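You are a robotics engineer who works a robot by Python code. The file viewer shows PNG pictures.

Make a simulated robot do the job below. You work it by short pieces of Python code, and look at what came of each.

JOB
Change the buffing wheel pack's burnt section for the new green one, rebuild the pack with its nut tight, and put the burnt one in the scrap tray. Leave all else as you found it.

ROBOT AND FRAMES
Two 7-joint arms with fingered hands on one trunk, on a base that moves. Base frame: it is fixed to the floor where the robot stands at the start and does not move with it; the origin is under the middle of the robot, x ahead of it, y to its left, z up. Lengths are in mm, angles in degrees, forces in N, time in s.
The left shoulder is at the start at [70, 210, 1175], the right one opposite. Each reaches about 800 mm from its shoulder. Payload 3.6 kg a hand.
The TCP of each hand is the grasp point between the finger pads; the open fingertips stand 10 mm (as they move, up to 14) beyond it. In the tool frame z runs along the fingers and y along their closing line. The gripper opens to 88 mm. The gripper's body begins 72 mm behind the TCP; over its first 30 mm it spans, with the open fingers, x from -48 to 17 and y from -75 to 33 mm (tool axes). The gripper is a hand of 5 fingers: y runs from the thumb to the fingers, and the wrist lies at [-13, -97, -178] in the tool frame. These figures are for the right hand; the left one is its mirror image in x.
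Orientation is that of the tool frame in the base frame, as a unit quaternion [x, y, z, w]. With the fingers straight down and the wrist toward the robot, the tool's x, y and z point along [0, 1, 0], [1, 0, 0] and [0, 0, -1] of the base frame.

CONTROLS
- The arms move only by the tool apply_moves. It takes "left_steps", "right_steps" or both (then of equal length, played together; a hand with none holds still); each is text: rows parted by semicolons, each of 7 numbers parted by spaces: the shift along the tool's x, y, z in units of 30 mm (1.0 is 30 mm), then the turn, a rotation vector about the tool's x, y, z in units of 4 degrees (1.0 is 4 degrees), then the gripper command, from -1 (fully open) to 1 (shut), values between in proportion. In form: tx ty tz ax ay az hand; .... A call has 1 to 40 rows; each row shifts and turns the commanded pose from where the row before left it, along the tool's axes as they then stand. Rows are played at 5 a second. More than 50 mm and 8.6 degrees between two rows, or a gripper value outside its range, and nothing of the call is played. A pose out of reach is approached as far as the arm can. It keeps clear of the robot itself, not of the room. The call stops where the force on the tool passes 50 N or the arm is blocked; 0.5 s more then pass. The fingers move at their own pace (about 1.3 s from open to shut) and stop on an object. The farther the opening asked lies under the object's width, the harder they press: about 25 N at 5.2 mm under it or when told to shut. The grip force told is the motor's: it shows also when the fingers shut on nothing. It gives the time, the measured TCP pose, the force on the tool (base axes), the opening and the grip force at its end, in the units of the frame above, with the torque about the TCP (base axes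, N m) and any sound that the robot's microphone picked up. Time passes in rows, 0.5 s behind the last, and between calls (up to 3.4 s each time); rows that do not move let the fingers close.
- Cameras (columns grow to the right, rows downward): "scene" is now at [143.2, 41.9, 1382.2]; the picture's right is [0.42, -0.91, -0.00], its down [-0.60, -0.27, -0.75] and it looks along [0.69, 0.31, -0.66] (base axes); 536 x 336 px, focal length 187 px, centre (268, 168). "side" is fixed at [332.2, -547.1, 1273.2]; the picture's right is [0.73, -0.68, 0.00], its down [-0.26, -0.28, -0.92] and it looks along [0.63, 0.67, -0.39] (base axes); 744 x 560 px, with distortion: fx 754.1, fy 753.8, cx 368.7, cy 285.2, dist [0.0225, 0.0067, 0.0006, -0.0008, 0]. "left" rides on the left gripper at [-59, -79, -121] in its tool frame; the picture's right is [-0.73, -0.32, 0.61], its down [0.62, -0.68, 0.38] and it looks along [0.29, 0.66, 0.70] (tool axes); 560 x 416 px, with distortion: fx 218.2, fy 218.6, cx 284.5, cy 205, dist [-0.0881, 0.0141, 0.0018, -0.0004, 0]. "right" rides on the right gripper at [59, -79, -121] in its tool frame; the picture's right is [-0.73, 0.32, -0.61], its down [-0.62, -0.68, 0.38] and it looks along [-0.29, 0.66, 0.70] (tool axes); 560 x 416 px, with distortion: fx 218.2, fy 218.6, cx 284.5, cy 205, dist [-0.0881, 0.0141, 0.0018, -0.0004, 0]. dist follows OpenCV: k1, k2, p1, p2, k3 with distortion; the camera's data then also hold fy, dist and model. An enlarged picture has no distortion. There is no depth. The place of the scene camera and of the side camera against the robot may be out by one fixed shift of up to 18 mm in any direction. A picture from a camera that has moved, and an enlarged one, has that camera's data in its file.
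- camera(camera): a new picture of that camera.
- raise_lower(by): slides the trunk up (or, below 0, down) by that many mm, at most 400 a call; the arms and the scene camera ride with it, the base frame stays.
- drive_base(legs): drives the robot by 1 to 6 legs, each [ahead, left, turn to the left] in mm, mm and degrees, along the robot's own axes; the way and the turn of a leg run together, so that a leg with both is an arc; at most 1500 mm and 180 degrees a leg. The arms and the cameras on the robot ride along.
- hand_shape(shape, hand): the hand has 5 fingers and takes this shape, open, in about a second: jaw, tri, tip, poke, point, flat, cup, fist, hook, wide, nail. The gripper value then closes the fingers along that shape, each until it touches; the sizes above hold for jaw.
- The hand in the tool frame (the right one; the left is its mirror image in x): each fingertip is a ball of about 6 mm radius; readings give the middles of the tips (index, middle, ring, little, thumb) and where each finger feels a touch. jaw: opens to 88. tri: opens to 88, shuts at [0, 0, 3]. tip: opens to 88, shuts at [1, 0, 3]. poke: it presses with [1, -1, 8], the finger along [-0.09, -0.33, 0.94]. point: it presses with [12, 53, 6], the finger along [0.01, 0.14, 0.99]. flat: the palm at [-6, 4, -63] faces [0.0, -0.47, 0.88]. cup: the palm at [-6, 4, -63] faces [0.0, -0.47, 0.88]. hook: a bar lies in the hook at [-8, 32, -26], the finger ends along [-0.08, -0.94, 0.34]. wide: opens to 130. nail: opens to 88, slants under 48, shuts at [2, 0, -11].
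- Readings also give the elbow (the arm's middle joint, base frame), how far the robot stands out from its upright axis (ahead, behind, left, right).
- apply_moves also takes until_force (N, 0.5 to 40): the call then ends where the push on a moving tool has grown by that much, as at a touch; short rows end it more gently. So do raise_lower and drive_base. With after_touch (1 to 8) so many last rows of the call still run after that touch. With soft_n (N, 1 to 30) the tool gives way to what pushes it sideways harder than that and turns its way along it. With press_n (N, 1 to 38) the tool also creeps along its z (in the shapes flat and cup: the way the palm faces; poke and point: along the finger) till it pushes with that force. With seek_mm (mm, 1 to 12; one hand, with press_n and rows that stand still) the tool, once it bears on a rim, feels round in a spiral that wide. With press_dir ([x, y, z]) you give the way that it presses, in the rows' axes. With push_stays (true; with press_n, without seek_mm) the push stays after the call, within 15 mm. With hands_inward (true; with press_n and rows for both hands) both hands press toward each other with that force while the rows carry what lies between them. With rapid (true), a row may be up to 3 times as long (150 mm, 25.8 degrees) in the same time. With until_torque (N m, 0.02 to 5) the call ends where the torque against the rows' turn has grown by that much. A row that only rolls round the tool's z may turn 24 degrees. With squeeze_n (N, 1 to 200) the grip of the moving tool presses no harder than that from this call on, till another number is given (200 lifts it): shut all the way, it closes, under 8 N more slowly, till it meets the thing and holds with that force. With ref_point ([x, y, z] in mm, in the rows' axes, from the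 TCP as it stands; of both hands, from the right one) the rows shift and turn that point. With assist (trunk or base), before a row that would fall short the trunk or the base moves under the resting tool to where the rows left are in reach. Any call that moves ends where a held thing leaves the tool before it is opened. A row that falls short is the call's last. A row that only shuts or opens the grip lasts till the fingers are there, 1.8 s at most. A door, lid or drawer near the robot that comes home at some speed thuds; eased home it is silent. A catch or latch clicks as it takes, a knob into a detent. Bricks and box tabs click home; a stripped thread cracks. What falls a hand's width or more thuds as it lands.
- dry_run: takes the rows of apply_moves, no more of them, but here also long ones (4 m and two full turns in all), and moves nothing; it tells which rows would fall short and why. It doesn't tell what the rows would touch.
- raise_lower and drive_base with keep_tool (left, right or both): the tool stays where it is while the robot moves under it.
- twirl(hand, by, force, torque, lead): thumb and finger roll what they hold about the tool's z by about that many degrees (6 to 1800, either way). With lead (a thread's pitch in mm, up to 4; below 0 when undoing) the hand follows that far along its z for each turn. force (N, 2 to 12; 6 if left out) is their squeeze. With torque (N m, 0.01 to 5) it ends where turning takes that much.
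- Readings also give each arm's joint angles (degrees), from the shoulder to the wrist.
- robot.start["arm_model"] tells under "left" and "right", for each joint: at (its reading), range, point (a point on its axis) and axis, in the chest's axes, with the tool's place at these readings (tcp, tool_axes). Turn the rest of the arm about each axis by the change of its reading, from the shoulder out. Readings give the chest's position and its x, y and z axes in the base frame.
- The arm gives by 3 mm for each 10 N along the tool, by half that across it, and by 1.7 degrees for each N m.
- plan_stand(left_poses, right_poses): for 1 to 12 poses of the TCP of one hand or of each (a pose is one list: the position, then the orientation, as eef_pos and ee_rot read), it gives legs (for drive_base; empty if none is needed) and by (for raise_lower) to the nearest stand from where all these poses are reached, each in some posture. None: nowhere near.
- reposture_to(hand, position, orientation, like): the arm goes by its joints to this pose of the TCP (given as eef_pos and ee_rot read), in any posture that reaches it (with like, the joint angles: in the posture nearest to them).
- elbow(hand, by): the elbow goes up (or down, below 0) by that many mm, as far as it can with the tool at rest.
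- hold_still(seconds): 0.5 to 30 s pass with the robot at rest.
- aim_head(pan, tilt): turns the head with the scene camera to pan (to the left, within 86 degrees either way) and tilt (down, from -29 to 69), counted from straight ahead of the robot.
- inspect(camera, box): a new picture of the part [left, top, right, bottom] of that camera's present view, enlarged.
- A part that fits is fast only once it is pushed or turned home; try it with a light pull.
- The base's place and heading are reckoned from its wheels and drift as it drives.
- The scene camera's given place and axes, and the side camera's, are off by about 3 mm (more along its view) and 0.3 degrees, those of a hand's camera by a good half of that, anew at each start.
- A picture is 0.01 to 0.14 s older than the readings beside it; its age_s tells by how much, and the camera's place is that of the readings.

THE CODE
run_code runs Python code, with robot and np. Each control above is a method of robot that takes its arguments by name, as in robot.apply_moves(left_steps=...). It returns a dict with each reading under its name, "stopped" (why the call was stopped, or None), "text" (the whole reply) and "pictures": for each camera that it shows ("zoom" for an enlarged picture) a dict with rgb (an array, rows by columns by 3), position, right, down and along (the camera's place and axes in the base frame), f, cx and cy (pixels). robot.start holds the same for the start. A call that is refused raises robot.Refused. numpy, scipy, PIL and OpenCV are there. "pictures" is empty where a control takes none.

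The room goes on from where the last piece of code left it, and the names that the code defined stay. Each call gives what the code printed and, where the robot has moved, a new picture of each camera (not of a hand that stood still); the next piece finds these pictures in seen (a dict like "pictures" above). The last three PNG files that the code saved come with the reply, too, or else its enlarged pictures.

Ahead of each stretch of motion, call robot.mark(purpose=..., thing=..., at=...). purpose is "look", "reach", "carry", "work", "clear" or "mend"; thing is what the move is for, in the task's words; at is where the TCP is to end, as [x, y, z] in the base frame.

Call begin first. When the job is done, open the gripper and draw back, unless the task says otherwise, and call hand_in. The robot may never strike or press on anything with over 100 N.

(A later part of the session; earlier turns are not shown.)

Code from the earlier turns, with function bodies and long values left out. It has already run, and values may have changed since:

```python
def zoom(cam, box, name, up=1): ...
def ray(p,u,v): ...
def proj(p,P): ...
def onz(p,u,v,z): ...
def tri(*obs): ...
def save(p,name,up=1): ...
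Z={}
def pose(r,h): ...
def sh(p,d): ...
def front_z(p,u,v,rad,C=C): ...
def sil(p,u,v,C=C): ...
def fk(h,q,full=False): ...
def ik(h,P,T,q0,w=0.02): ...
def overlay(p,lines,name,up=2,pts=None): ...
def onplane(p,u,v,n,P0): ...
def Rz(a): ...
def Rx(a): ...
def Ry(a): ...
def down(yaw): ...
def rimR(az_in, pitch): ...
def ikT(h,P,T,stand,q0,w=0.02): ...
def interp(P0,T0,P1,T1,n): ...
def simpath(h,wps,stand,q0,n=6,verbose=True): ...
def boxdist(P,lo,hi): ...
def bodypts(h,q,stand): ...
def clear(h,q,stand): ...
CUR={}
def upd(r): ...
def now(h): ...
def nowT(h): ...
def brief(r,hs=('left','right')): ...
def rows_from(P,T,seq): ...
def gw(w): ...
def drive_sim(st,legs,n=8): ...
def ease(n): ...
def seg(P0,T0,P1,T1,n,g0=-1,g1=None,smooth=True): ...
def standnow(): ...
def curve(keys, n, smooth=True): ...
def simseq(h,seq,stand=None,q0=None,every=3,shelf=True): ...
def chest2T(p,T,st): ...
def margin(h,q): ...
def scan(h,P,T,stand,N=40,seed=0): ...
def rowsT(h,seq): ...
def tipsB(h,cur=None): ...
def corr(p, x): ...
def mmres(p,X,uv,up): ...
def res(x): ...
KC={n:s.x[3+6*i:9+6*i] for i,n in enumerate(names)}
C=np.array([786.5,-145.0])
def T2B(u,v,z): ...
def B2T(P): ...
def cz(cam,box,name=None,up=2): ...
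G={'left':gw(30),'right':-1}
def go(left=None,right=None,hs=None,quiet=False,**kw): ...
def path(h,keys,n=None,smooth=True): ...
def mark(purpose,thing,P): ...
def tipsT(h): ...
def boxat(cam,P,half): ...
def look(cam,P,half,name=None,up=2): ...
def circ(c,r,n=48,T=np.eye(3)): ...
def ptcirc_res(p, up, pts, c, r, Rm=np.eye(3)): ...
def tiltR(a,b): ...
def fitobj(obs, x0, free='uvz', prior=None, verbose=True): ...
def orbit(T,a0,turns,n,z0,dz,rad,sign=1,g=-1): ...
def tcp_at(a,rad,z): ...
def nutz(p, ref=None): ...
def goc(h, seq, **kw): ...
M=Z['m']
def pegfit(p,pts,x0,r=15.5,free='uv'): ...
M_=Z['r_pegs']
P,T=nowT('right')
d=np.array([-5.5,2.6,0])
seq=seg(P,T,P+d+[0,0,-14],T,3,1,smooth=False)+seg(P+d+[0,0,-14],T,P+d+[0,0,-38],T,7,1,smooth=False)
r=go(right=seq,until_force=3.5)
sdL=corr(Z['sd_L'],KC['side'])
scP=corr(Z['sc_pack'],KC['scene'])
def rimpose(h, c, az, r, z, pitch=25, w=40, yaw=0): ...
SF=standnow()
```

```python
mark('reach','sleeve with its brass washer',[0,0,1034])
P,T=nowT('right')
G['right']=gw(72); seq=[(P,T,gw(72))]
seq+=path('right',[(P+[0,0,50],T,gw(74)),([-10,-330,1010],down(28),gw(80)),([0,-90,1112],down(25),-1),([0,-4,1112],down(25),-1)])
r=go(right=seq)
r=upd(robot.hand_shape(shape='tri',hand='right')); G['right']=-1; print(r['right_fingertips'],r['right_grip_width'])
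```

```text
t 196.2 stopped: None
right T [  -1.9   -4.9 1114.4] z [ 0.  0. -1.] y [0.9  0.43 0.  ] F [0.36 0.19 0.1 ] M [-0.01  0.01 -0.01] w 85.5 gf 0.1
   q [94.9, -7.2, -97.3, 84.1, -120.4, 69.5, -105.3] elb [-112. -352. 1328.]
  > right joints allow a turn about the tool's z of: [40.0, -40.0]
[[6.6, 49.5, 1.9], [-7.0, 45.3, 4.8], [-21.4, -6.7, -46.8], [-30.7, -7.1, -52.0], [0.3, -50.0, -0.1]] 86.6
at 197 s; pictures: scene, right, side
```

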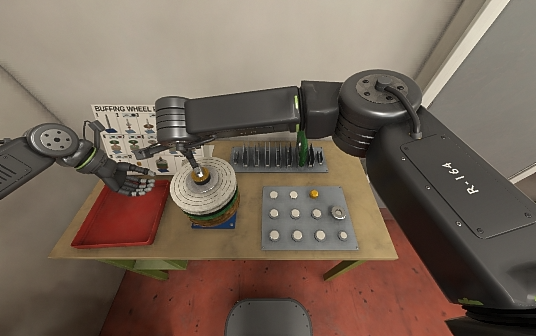

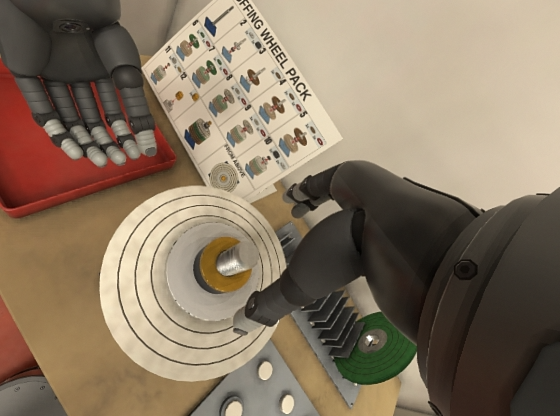

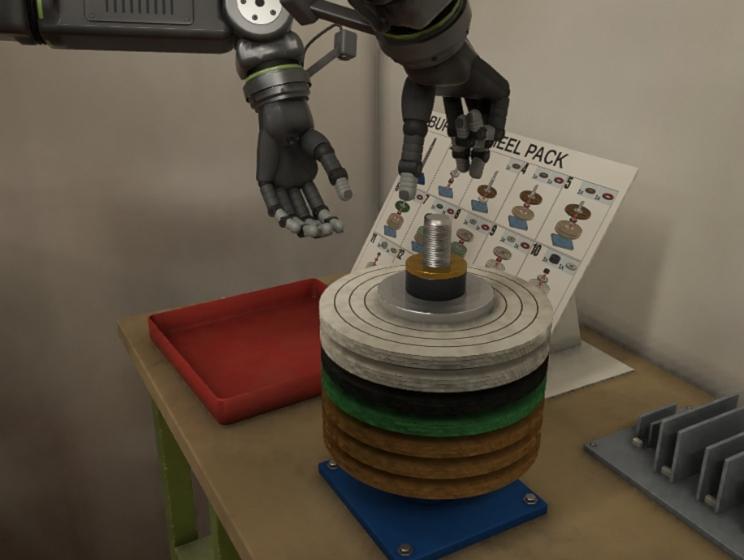

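```python
T=down(25); Pg=np.array([0.5,0,1033.5])+T@[-0.7,0,0]
seq=path('right',[(Pg+[0,0,45],T,gw(76)),(Pg,T,gw(70))])
r=go(right=seq,until_force=None) if False else go(right=seq)
print(r['right_fingertips']); print(tipsT('right'))
Z['s0']=cz('side',[385,200,490,310],'b.png',1.2)
```

```text
t 199.6 stopped: None
right T [   0.8   -2.8 1034.5] z [ 0.  0. -1.] y [0.9  0.43 0.  ] F [0.56 0.65 0.2 ] M [-0.    0.02  0.03] w 70.3 gf 0.1
   q [80.8, -7.9, -97.4, 80.4, -134.0, 68.7, -106.3] elb [-114. -346. 1254.]
  > right joints allow a turn about the tool's z of: [30.0, -40.0]
[[7.1, 41.2, 3.4], [-8.0, 41.3, 2.8], [-20.8, -5.6, -46.8], [-30.7, -7.1, -52.0], [0.2, -41.7, 3.0]]
[[  35.03   21.21 1031.17]
 [  41.56    7.59 1031.75]
 [   4.55  -24.08 1081.26]
 [   7.42  -33.68 1086.45]
 [ -37.01  -20.39 1031.44]]
at 200 s; pictures: scene, right, side, b.png
```

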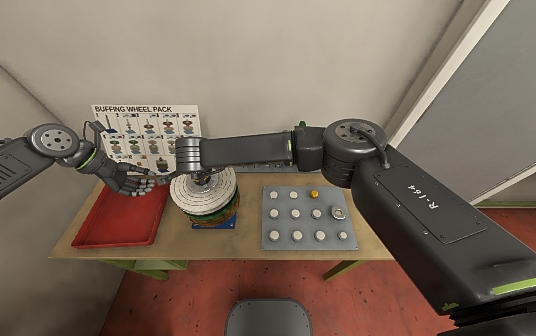

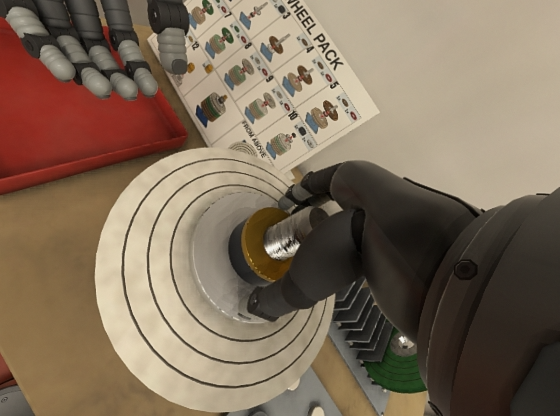

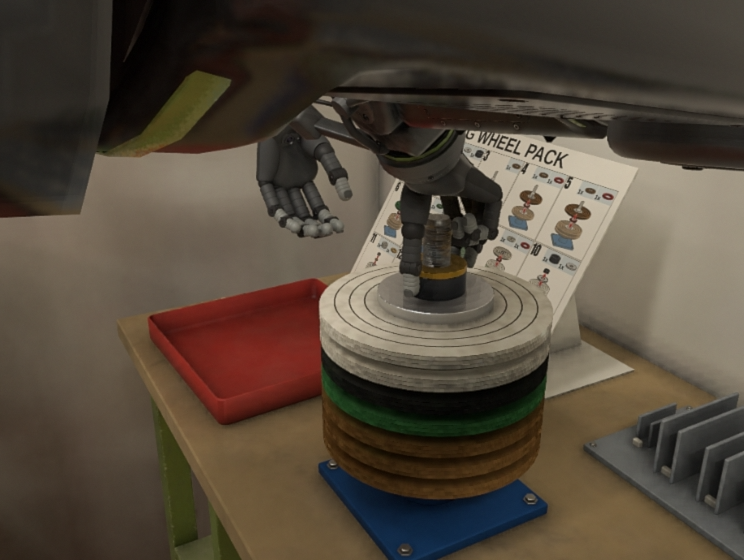

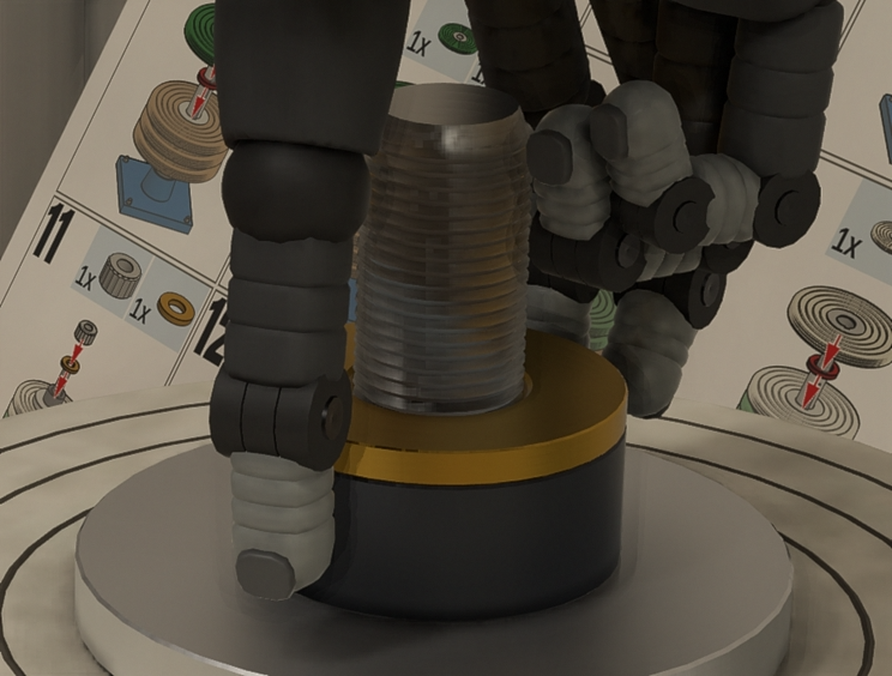

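```python
P,T=nowT('right'); P1=P+[-0.2,1.8,0]
r=go(right=[(P1,T,gw(62)),(P1,T,1.0)],squeeze_n=15); print(r['right_fingertips'])
mark('carry','sleeve and washer to a seat on the parts stand',[-109,-390,837])
P,T=nowT('right'); SLGRIP=(P.copy(),T.copy())
r=go(right=seg(P,T,P+[0,0,74],T,10,1),until_force=10); print(r['right_fingertips'])
Z['s1']=cz('side',[375,170,500,320],'b.png',1.5)
```

```text
t 201.7 stopped: None
right T [   1.3    0.8 1033.3] z [ 0.  0. -1.] y [0.9  0.43 0.  ] F [-0.53 -0.34 -0.8 ] M [ 0.01 -0.01 -0.02] w 42.8 gf 15.2
   q [80.7, -8.4, -97.3, 79.7, -133.8, 68.6, -106.4] elb [-118. -341. 1255.]
  > right_touch: [[7.5, 25.2, 2.7], [-6.9, 25.0, 2.7], -, -, [-0.4, -25.6, 1.5]]
  > right joints allow a turn about the tool's z of: [30.0, -40.0]
[[6.4, 28.4, 3.6], [-7.9, 28.3, 3.4], [-20.7, -5.7, -50.8], [-30.3, -7.1, -56.0], [-0.4, -29.3, 3.0]]
t 205.3 stopped: None
right T [   0.5   -1.3 1107.1] z [ 0.  0. -1.] y [0.9  0.43 0.  ] F [ 0.39  0.1  -1.9 ] M [ 0.01 -0.03 -0.02] w 42.5 gf 14.8
   q [88.4, -7.5, -93.2, 82.9, -126.5, 72.8, -108.0] elb [-112. -348. 1305.]
  > right_touch: [[7.4, 24.9, 2.7], [-6.2, 24.9, 3.2], -, -, [0.8, -26.0, 3.2]]
  > right joints allow a turn about the tool's z of: [30.0, -40.0]
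[[8.3, 28.1, 4.1], [-7.9, 28.3, 3.4], [-20.9, -4.9, -54.7], [-31.2, -4.4, -58.5], [1.5, -28.7, 3.2]]
at 205 s; pictures: scene, right, side, b.png
```

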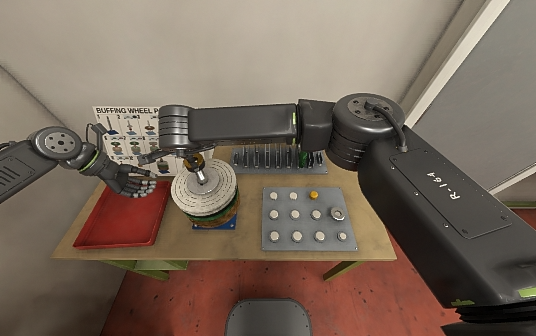

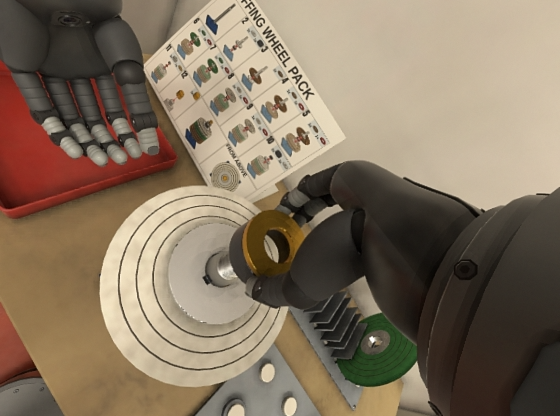

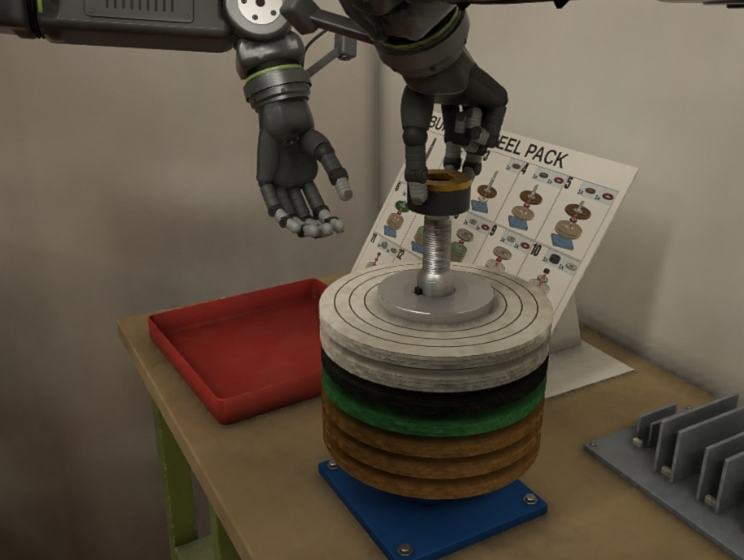

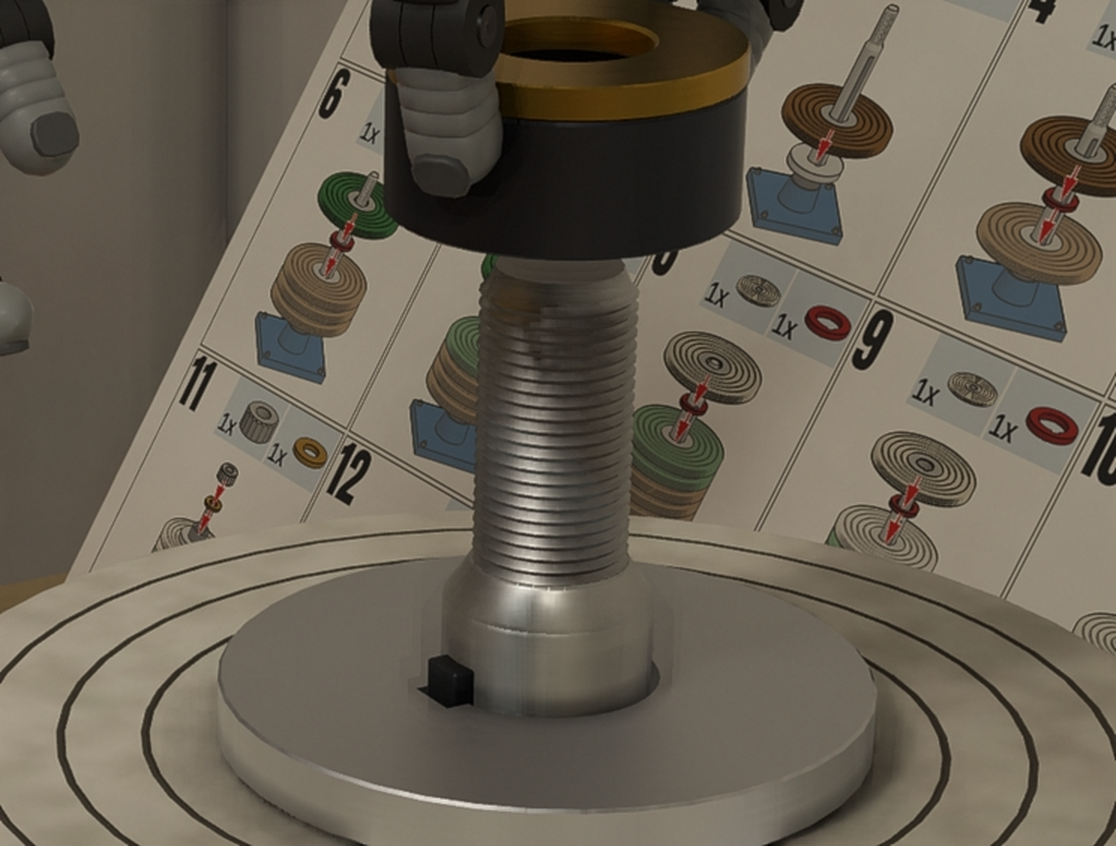

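```python
Z['k_r']=look('right',[-10,0,1017],26,'a.png'); Z['k_sc']=look('scene',[-5,0,1020],13,'b.png'); Z['k_l']=look('left',[0,0,1020],30,'c.png')
```

```text
at 205 s; pictures: a.png, b.png, c.png
```

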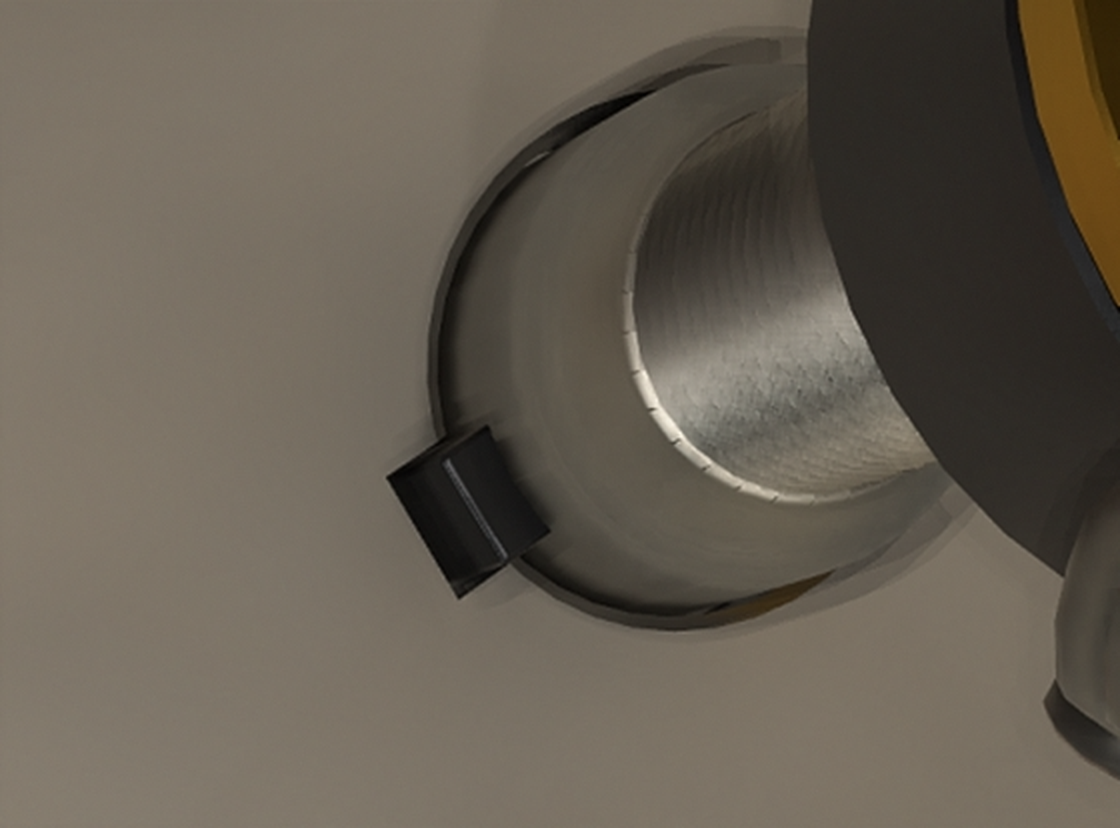

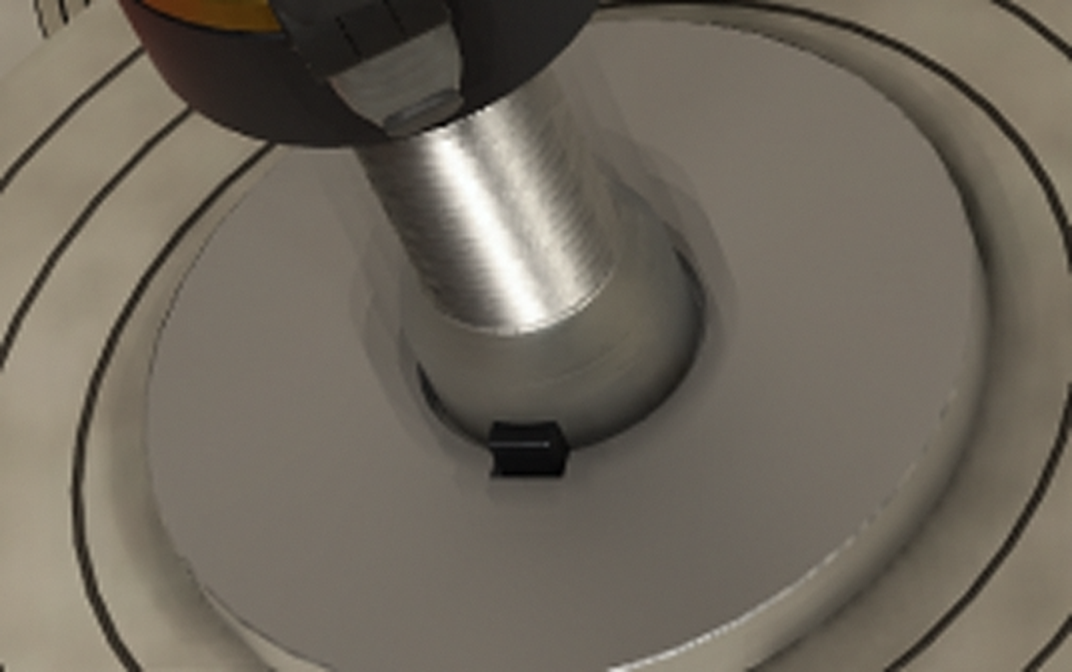

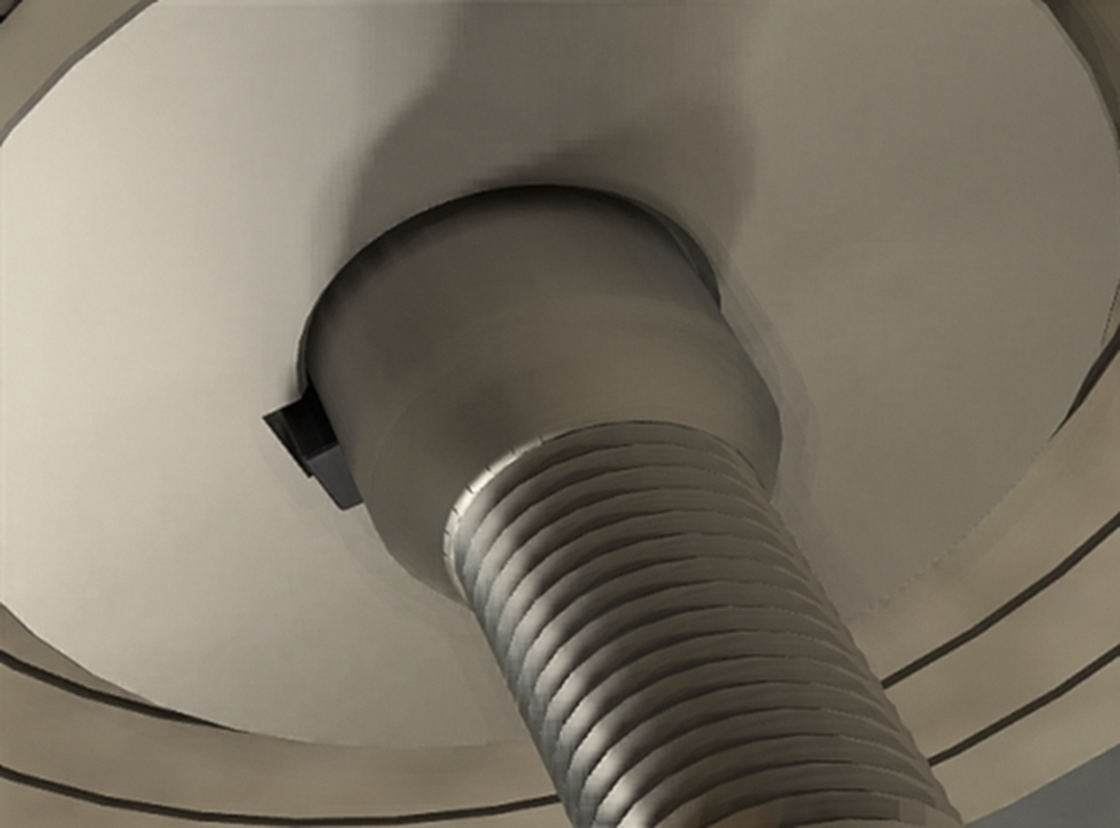

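```python
K=Z['k_r']
a=B2T(onz(K,387/2,477/2,1014.2)); b=B2T(onz(K,459/2,600/2,1014.2)); print('keyway corners',a,b,np.linalg.norm(a-b))
for z in (1019.5,):
    a=B2T(onz(K,447/2,460/2,z)); b=B2T(onz(K,508/2,566/2,z)); print('key outer top',a,b,np.linalg.norm(a-b))
    a=B2T(onz(K,488/2,425/2,z)); b=B2T(onz(K,550/2,531/2,z)); print('key inner top',a,b,np.linalg.norm(a-b))
bore=[(429,370),(445,255),(490,180),(560,120),(650,75),(560,597),(670,631),(760,618)]
for r_ in (16.5,17,17.5): fitobj([(K,2,bore,r_,0)],[0,0,1014.2],'uv')
fitobj([(K,2,[(625,300),(640,400),(700,470),(800,503),(645,190)],12.0,0)],[0,0,1033],'uvz')
s1=Z['s1']
print('shaft sil',sil(s1,443/1.5,625/1.5,C),sil(s1,653/1.5,640/1.5,C))
print('cone bottom',front_z(s1,545/1.5,633/1.5,16,C),'cone top',front_z(s1,550/1.5,588/1.5,12,C),'key top',front_z(s1,465/1.5,671/1.5,19.5,C),'flange top',front_z(s1,545/1.5,806/1.5,50,C))
```

```text
keyway corners [ -21.08    3.41 1014.2 ] [ -21.17   -5.37 1014.2 ] 8.781610685972591
key outer top [ -19.46    2.57 1019.5 ] [ -19.59   -4.86 1019.5 ] 7.436888082119554
key inner top [ -16.32    2.92 1019.5 ] [ -16.4    -4.63 1019.5 ] 7.556744763495209
fit [  -1.61   -0.47 1014.2     0.      0.  ] rms 0.92
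fit [  -1.02   -0.65 1014.2     0.      0.  ] rms 0.6
fit [  -0.39   -0.84 1014.2     0.      0.  ] rms 0.3
fit [  -4.25   -0.14 1040.52    0.      0.  ] rms 0.2
shaft sil 16.419604387334985 -15.477535524491659
cone bottom 1026.6275825777516 cone top 1032.2396874615897 key top 1019.6101352219081 flange top 1014.1105661191857
at 205 s; pictures: none, as the robot has not moved
```

```python
P,T=nowT('right'); Tn=down(25)
seq=path('right',[([-8,-100,1112],Tn,1),([-85,-340,975],Tn,1),([-109.5,-391.5,860],Tn,1)])
q=simseq('right',seq,every=5)
r=go(right=seq); print(r['right_fingertips'])
Z['a']=look('right',[-109,-391,840],62,'a.png'); Z['b']=look('scene',[-109,-391,840],25,'b.png')
```

```text
4 [ -10. -112. 1112.] err 0.0 q [  89.   13.  -94.  106. -127.   74. -106.] elb [-105. -457. 1308.] wr [ -92. -165. 1289.] 
9 [ -53. -261. 1049.] err 0.0 q [  83.   42. -101.  130. -140.   68. -106.] elb [-166. -600. 1278.] wr [-135. -314. 1227.] 
14 [ -95. -363.  938.] err 0.0 q [  61.   62. -103.  130. -163.   52. -111.] elb [-265. -673. 1225.] wr [-177. -415. 1116.] 
18 [-109. -391.  860.] err 0.0 q [  -1.   52.  -41.  119. -163.   48. -148.] elb [-392. -645. 1108.] wr [-192. -444. 1038.] 
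t 210.4 stopped: None
right T [-112.3 -389.4  861.4] z [ 0.  0. -1.] y [0.91 0.42 0.  ] F [ 0.05 -0.19 -2.4 ] M [ 0.   -0.01 -0.01] w 42.7 gf 15.1
   q [0.9, 54.2, -43.9, 121.9, -164.2, 48.8, -143.5] elb [-387. -654. 1109.]
  > right_touch: [[7.9, 25.1, 2.7], [-6.3, 24.7, 3.0], -, -, [0.1, -25.9, 2.7]]
  > right joints allow a turn about the tool's z of: [0.0, -20.0]
[[8.3, 28.1, 4.1], [-7.5, 28.3, 3.6], [-22.0, -4.7, -54.8], [-31.2, -4.4, -58.5], [-0.5, -29.9, 3.2]]
at 210 s; pictures: scene, right, side, a.png, b.png
```

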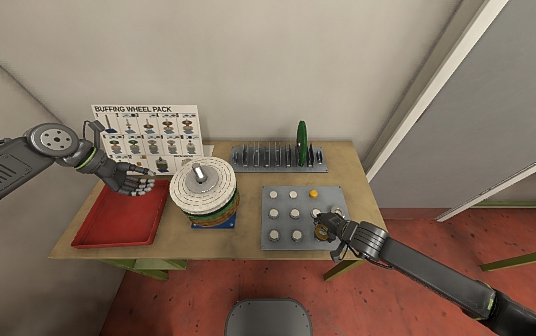

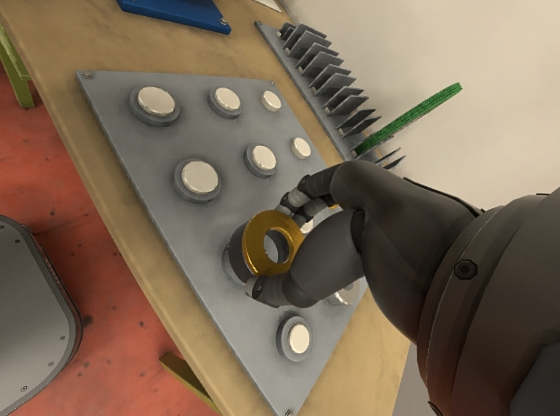

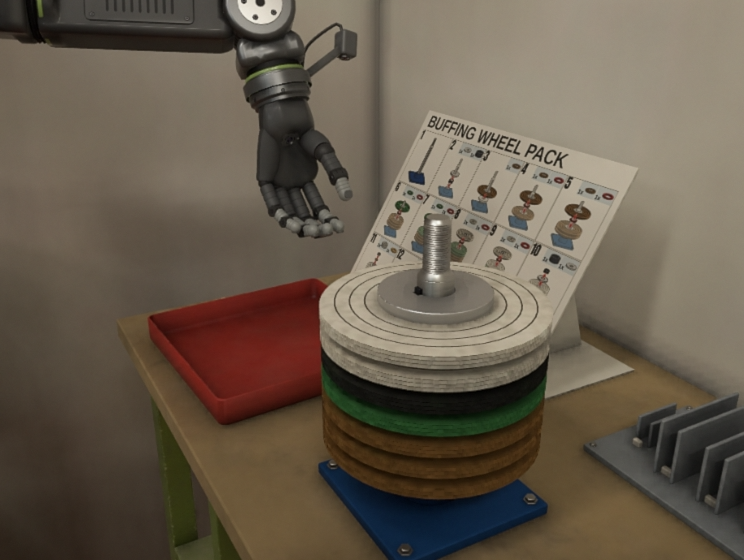

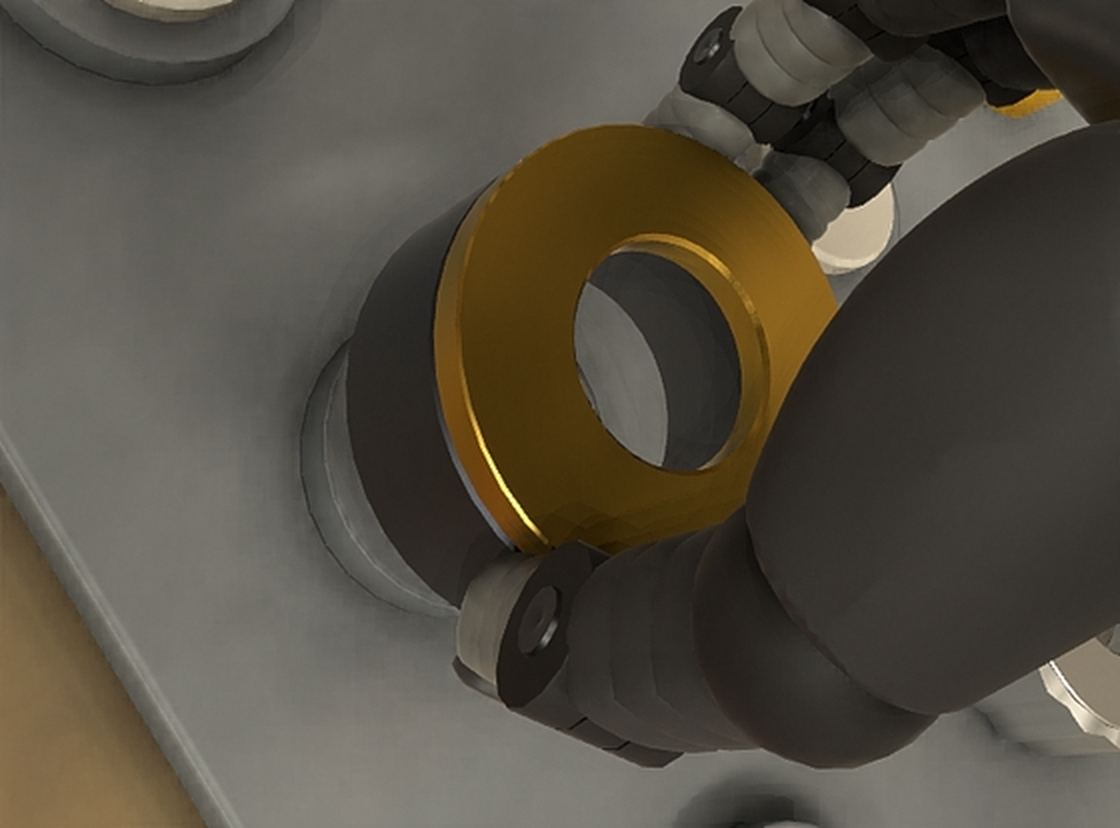

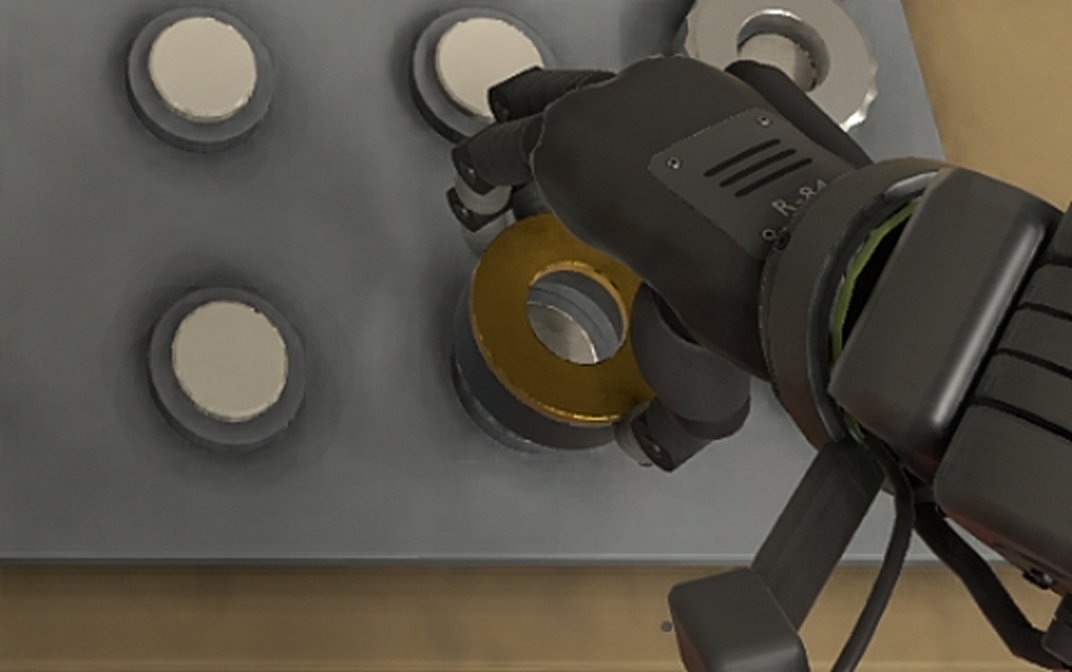

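```python
A=Z['a']; Z['m']=cz('right',[120,60,330,215],'a.png',2)
sl=[(A,2,[(346,380),(365,295),(410,235),(365,490),(410,560),(450,603)],26,0),(A,2,[(434,330),(445,260),(470,205),(450,440),(505,540)],26,20),(A,2,[(590,285),(640,330),(666,400),(665,455)],16.9,0)]
x=fitobj(sl,[-112,-390,842.3],'uv'); fitobj(sl,[-112,-390,842.3],'uvab')
wa=[(A,2,[(457,330),(475,230),(520,160),(610,125),(700,145),(800,240),(480,440),(545,540)],25.7,25)]
fitobj(wa,[-112,-390,842.3],'uv')
seat=[(A,2,[(300,460),(315,385),(345,342),(320,535),(370,592),(440,616)],21.3,0),(A,2,[(323,450),(335,385),(345,520),(400,578)],21.3,7.7)]
fitobj(seat,[-109,-390,809.2],'uv')
P,T=nowT('right'); seq=seg(P,T,P+[2.5,-1,-28],T,7,1,smooth=False); q=simseq('right',seq,every=3)
```

```text
fit [-112.86 -389.45  842.3     0.      0.  ] rms 0.21
fit [-112.78 -389.42  842.3     0.22   -0.34] rms 0.19
fit [-113.32 -389.36  842.3     0.      0.  ] rms 0.14
fit [-108.65 -390.85  809.2     0.      0.  ] rms 0.3
2 [-111. -390.  849.] err 0.0 q [  -4.   50.  -37.  119. -163.   48. -151.] elb [-403. -637. 1090.] wr [-194. -442. 1027.] 
5 [-110. -390.  837.] err 0.0 q [  -6.   47.  -35.  117. -163.   47. -154.] elb [-409. -629. 1081.] wr [-193. -443. 1015.] 
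6 [-110. -390.  833.] err 0.0 q [  -6.   46.  -35.  116. -163.   47. -155.] elb [-411. -626. 1079.] wr [-193. -443. 1011.]
at 210 s; pictures: a.png
```

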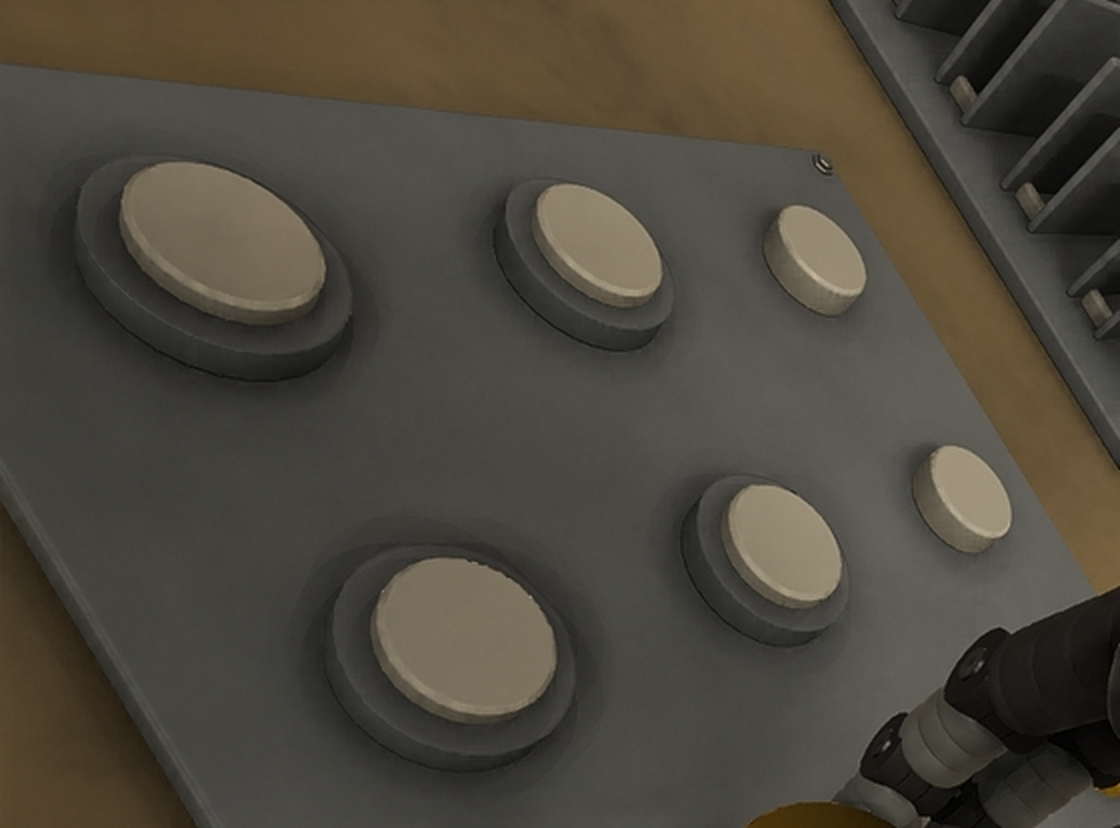

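```python
M=Z['m']
F1=pegfit(M,[(120,215),(160,164),(250,185),(326,265),(280,311),(190,292)],[-108,-227,821])
M1=pegfit(M,[(535,212),(565,183),(630,215),(663,275),(635,298),(570,268)],[-25,-227,821])
pegfit(M,[(372,620),(400,572),(450,558),(530,595),(555,655),(520,705),(450,708)],[-108,-309,821])
P,T=nowT('right'); d=np.array([3.6,-1.2,0])
seq=seg(P,T,P+d+[0,0,-12],T,3,1,smooth=False)+seg(P+d+[0,0,-12],T,P+d+[0,0,-30],T,7,1,smooth=False)
r=go(right=seq,until_force=3.5); print(r['right_fingertips'])
Z['a']=look('right',[-109,-391,828],62,'a.png')
```

```text
fit [-109.16 -227.43  821.      0.      0.  ] rms 0.2
fit [ -26.14 -227.41  821.      0.      0.  ] rms 0.13
fit [-109.33 -308.83  821.      0.      0.  ] rms 0.34
t 213.1 stopped: stopped in row 10 (right hand): the force on the tool changed by as much as was asked; the commanded pose now lies on the row's line, as far along as the tool got
right T [-108.4 -390.3  837. ] z [ 0.  0. -1.] y [0.91 0.42 0.  ] F [ 0.39 -0.73 -0.6 ] M [0.01 0.04 0.  ] w 41.9 gf 14.5
   q [-3.7, 48.4, -38.5, 116.5, -164.0, 46.5, -150.8] elb [-402. -634. 1084.]
  > right_touch: [[7.4, 25.2, 3.3], [-6.0, 24.9, 3.1], -, -, [0.3, -25.7, 2.0]]
  > right joints allow a turn about the tool's z of: [0.0, -20.0]
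  > stopped in row 10 (right hand): the force on the tool changed by as much as was asked; the commanded pose now lies on the row's line, as far along as the tool got
[[8.3, 28.1, 4.1], [-7.5, 28.3, 3.6], [-22.0, -4.7, -54.8], [-31.2, -4.4, -58.5], [1.5, -28.8, 1.6]]
at 213 s; pictures: scene, right, side, a.png
```

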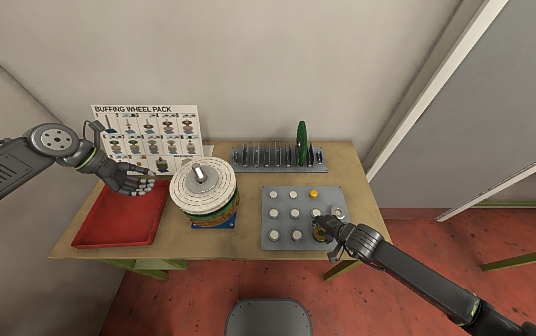

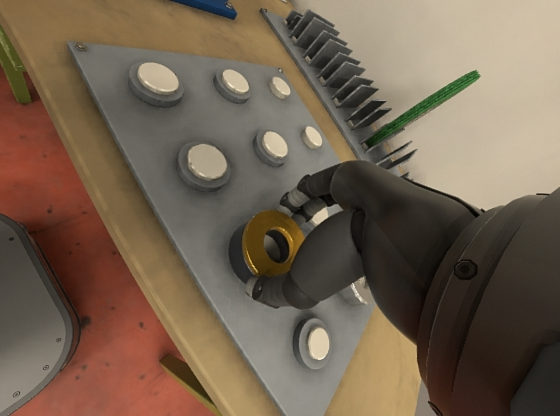

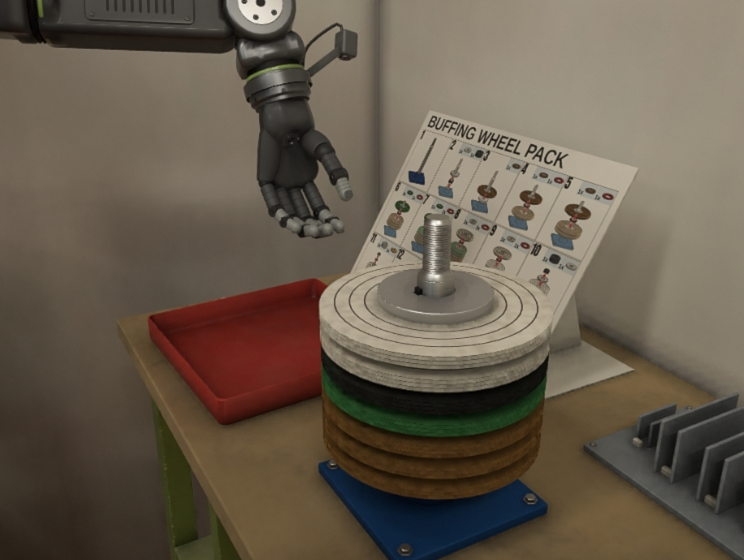

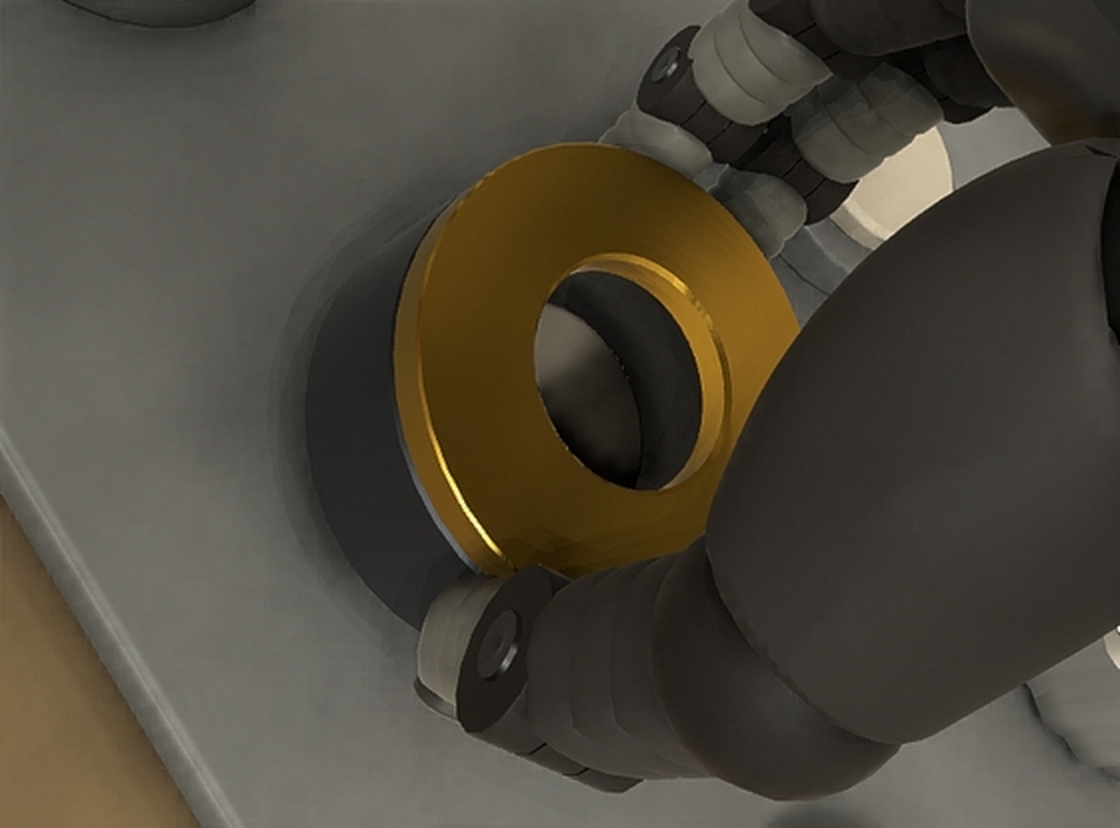

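```python
SLSEAT=nowT('right')
mark('clear','sleeve and washer',[-108,-388,900])
P,T=nowT('right')
G['right']=gw(70); seq=[(P,T,gw(70))]
seq+=path('right',[(P+[0,0,30],T,gw(72)),(P+[10,30,90],down(15),gw(76))])
r=go(right=seq)
r=upd(robot.hand_shape(shape='jaw',hand='right')); G['right']=-1
PIT=24
PR,TR=rimpose('right',(0,0),-90,120,967,PIT,42); PL,TL=rimpose('left',(0,0),90,120,967,PIT,42)
print(PR,PL)
sR=path('right',[([-60,-270,985],Rx(25)@down(-40),gw(65)),(PR+[0,-30,3],TR,gw(42)),(PR,TR,gw(42))])
sL=path('left',[([-10,150,1020],rimR(-86,26),gw(38)),(PL+[0,12,3],TL,gw(42)),(PL,TL,gw(42))],n=len(sR))
simseq('right',sR,every=4); simseq('left',sL,every=6)
print(robot.dry_run(left_steps=rowsT('left',sL),right_steps=rowsT('right',sR))['text'])
```

```text
t 215.9 stopped: None
right T [-104.4 -377.4  903.6] z [ 0.  0. -1.] y [0.95 0.32 0.  ] F [ 0.46  0.22 -0.1 ] M [-0.    0.01  0.  ] w 75.1 gf 0.0
   q [-9.3, 38.2, -23.7, 128.8, -163.9, 65.9, -156.6] elb [-424. -595. 1054.]
  > right hand out of reach, approached as far as the arm can: row 6 (row 6: joint 5 at its end (1 is at the shoulder); short by 20.0 mm and 3.0 degrees)
  > right joints allow a turn about the tool's z of: [0.0, -20.0]
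[   9.   -111.6   992.27] [  9.   111.6  992.27]
0 [-103. -375.  907.] err 1.3 q [  -8.   39.  -25.  129. -163.   66. -155.] elb [-418. -601. 1058.] wr [-190. -420. 1085.] 
1 [-102. -370.  912.] err 2.2 q [  -3.   44.  -31.  129. -163.   66. -145.] elb [-396. -620. 1073.] wr [-187. -416. 1091.] 
2 [ -99. -363.  920.] err 2.7 q [  11.   52.  -47.  130. -163.   67. -127.] elb [-352. -645. 1107.] wr [-183. -407. 1101.] 
3 [ -96. -354.  930.] err 1.7 q [  34.   58.  -72.  131. -163.   68. -106.] elb [-298. -659. 1153.] wr [-181. -394. 1111.] 
7 [ -80. -316.  965.] err 0.0 q [  54.   50.  -87.  132. -155.   80.  -74.] elb [-232. -632. 1177.] wr [-167. -349. 1145.] 
11 [ -62. -275.  984.] err 0.0 q [  78.   39. -107.  127. -141.   80.  -38.] elb [-160. -585. 1244.] wr [-145. -303. 1167.] 
15 [ -36. -237.  990.] err 0.0 q [  75.   36.  -98.  116. -124.   73.  -34.] elb [-154. -571. 1233.] wr [ -88. -291. 1179.] 
19 [  -4. -197.  994.] err 0.0 q [  71.   32.  -90.  102. -108.   65.  -33.] elb [-149. -552. 1214.] wr [ -30. -287. 1174.] 
23 [   9. -135.  995.] err 0.0 q [ 66.  24. -84.  91. -99.  60. -27.] elb [-143. -514. 1187.] wr [  -4. -258. 1156.] 
25 [   9. -112.  992.] err 0.0 q [  66.   20.  -85.   88. -100.   59.  -26.] elb [-137. -493. 1185.] wr [  -4. -235. 1153.] 
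5 [ -21.  142. 1040.] err 0.0 q [ 37.  74. -43.  93. 102. -78. 106.] elb [-335.  295. 1235.] wr [ -46.  254. 1208.] 61
11 [ -11.  150. 1021.] err 0.0 q [ 37.  70. -44.  86. 101. -79. 100.] elb [-322.  287. 1220.] wr [ -32.  266. 1186.] 76
17 [   4.  137. 1003.] err 0.0 q [ 40.  65. -46.  81. 100. -80.  96.] elb [-301.  274. 1204.] wr [ -12.  258. 1166.] 100
23 [  9. 115. 993.] err 0.0 q [ 41.  62. -48.  81.  99. -79.  97.] elb [-292.  267. 1195.] wr [  -4.  238. 1154.] 112
25 [  9. 112. 992.] err 0.0 q [ 41.  62. -48.  81.  99. -79.  97.] elb [-292.  266. 1194.] wr [  -4.  235. 1153.] 113
right hand would fall short: row 2, 3 (row 2: joint 5 at its end (1 is at the shoulder); short by 4.0 mm and 2.0 degrees; another posture of the arm reaches the last pose; with assist the robot looks for a place from which the rows are in reach)
left fingertips at the last pose, as now bent (base frame): [[828.0, -33.0, 972.0], [815.0, -30.0, 972.0], [802.0, -24.0, 972.0], [792.0, -11.0, 975.0], [819.0, -49.0, 1011.0]]
right fingertips at the last pose, as now bent (base frame): [[768.0, -277.0, 945.0], [755.0, -271.0, 944.0], [740.0, -269.0, 949.0], [726.0, -275.0, 960.0], [773.0, -237.0, 1036.0]]
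at 217 s; pictures: scene, right, side
```

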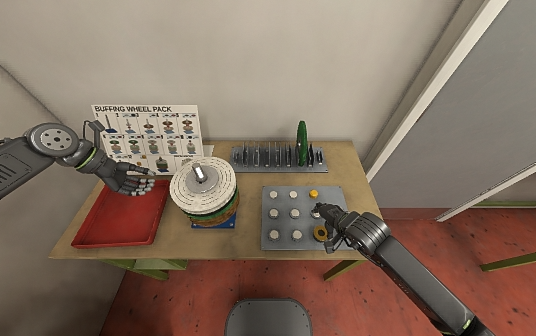

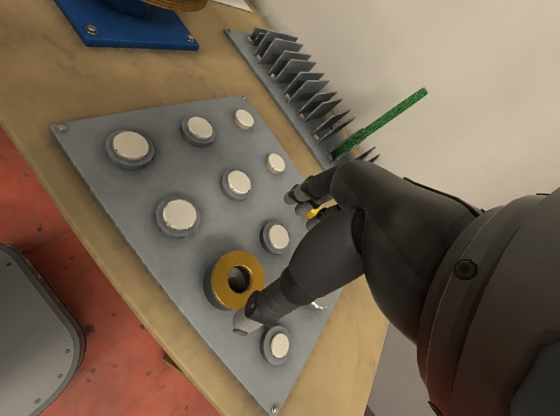

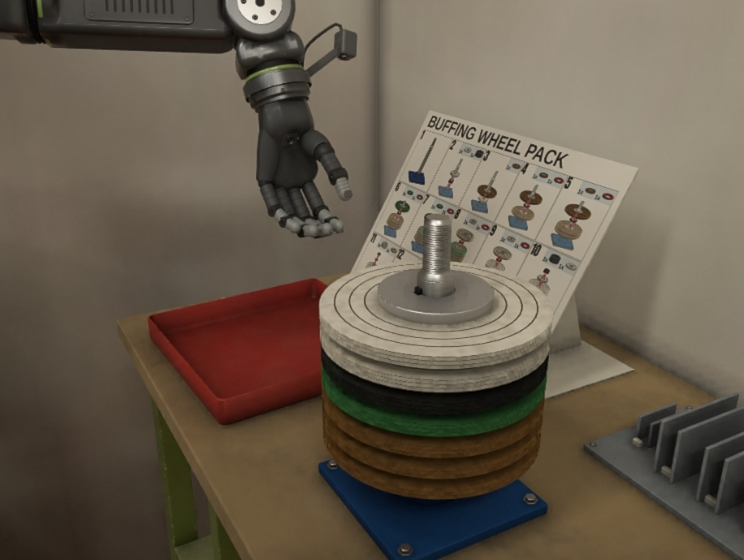

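```python
sR=path('right',[([-75,-345,930],Rx(15)@down(12),gw(80)),([-40,-270,985],Rx(35)@down(-35),gw(60)),(PR+[0,-22,3],TR,gw(42))])
sL=path('left',[([-10,150,1020],rimR(-86,26),gw(38)),(PL+[0,12,2],TL,gw(42))],n=len(sR))
simseq('right',sR,every=4)
d=robot.dry_run(left_steps=rowsT('left',sL),right_steps=rowsT('right',sR))['text']; print(d)
if d.startswith('every row'):
    mark('reach','upper white sections with flange, by the rim',PR)
    r=go(left=sL,right=sR); print(sR[-1][0],sL[-1][0]); print(tipsT('left')); print(tipsT('right'))
```

```text
3 [ -78. -349.  927.] err 0.0 q [  -7.   33.  -20.  127. -156.   64. -153.] elb [-412. -576. 1041.] wr [-169. -422. 1093.] 
7 [ -58. -315.  958.] err 0.0 q [  -1.   21.  -19.  127. -162.   79. -136.] elb [-388. -516. 1013.] wr [-150. -386. 1124.] 
11 [ -45. -283.  981.] err 0.0 q [  29.   41.  -54.  126. -154.   80.  -79.] elb [-275. -600. 1098.] wr [-133. -349. 1151.] 
15 [ -29. -243.  989.] err 0.0 q [  46.   38.  -67.  118. -139.   80.  -54.] elb [-215. -582. 1134.] wr [ -95. -317. 1166.] 
19 [ -12. -195.  993.] err 0.0 q [  48.   29.  -64.  106. -125.   80.  -43.] elb [-192. -541. 1127.] wr [ -48. -290. 1169.] 
23 [   6. -143.  995.] err 0.0 q [  47.   20.  -59.   93. -117.   79.  -35.] elb [-182. -494. 1113.] wr [ -10. -262. 1159.] 
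25 [   9. -134.  995.] err 0.0 q [  47.   18.  -58.   91. -116.   78.  -33.] elb [-181. -485. 1111.] wr [  -4. -257. 1156.] 
every row is in reach
left fingertips at the last pose, as now bent (base frame): [[831.0, -22.0, 974.0], [817.0, -19.0, 974.0], [805.0, -12.0, 974.0], [794.0, 0.0, 977.0], [822.0, -38.0, 1013.0]]
right fingertips at the last pose, as now bent (base frame): [[763.0, -298.0, 948.0], [750.0, -293.0, 947.0], [735.0, -291.0, 952.0], [721.0, -297.0, 963.0], [768.0, -259.0, 1038.0]]
t 223.3 stopped: None
left T [  7.7 124.5 994.8] z [-0.   -0.91 -0.4 ] y [-0.    0.4  -0.91] F [0.88 0.63 0.5 ] M [ 0.01  0.   -0.01] w 40.9 gf 0.0
   q [48.4, 65.7, -59.2, 80.0, 105.1, -75.5, 94.5] elb [-292.  275. 1217.]
right T [   8.5 -137.1  993.2] z [-0.    0.91 -0.41] y [-0.   -0.41 -0.91] F [-0.34 -0.7   0.6 ] M [-0.02  0.03  0.  ] w 43.1 gf 0.2
   q [56.2, 22.6, -71.6, 91.7, -107.4, 68.6, -29.1] elb [-162. -507. 1149.]
  > left joints allow a turn about the tool's z of: [130.0, -10.0]
  > right joints allow a turn about the tool's z of: [80.0, -210.0]
[   9.   -133.6   995.27] [  9.   123.6  994.27]
[[  13.2   133.16  968.3 ]
 [  -0.9   131.91  968.69]
 [ -16.    135.7   969.78]
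 [ -28.5   144.86  973.55]
 [   7.43  110.67 1018.3 ]]
[[  13.95 -145.62  967.08]
 [  -0.95 -145.65  967.75]
 [ -14.85 -148.24  967.61]
 [ -27.55 -159.32  971.51]
 [   8.47 -124.79 1017.69]]
at 223 s; pictures: scene, right, left, side
```

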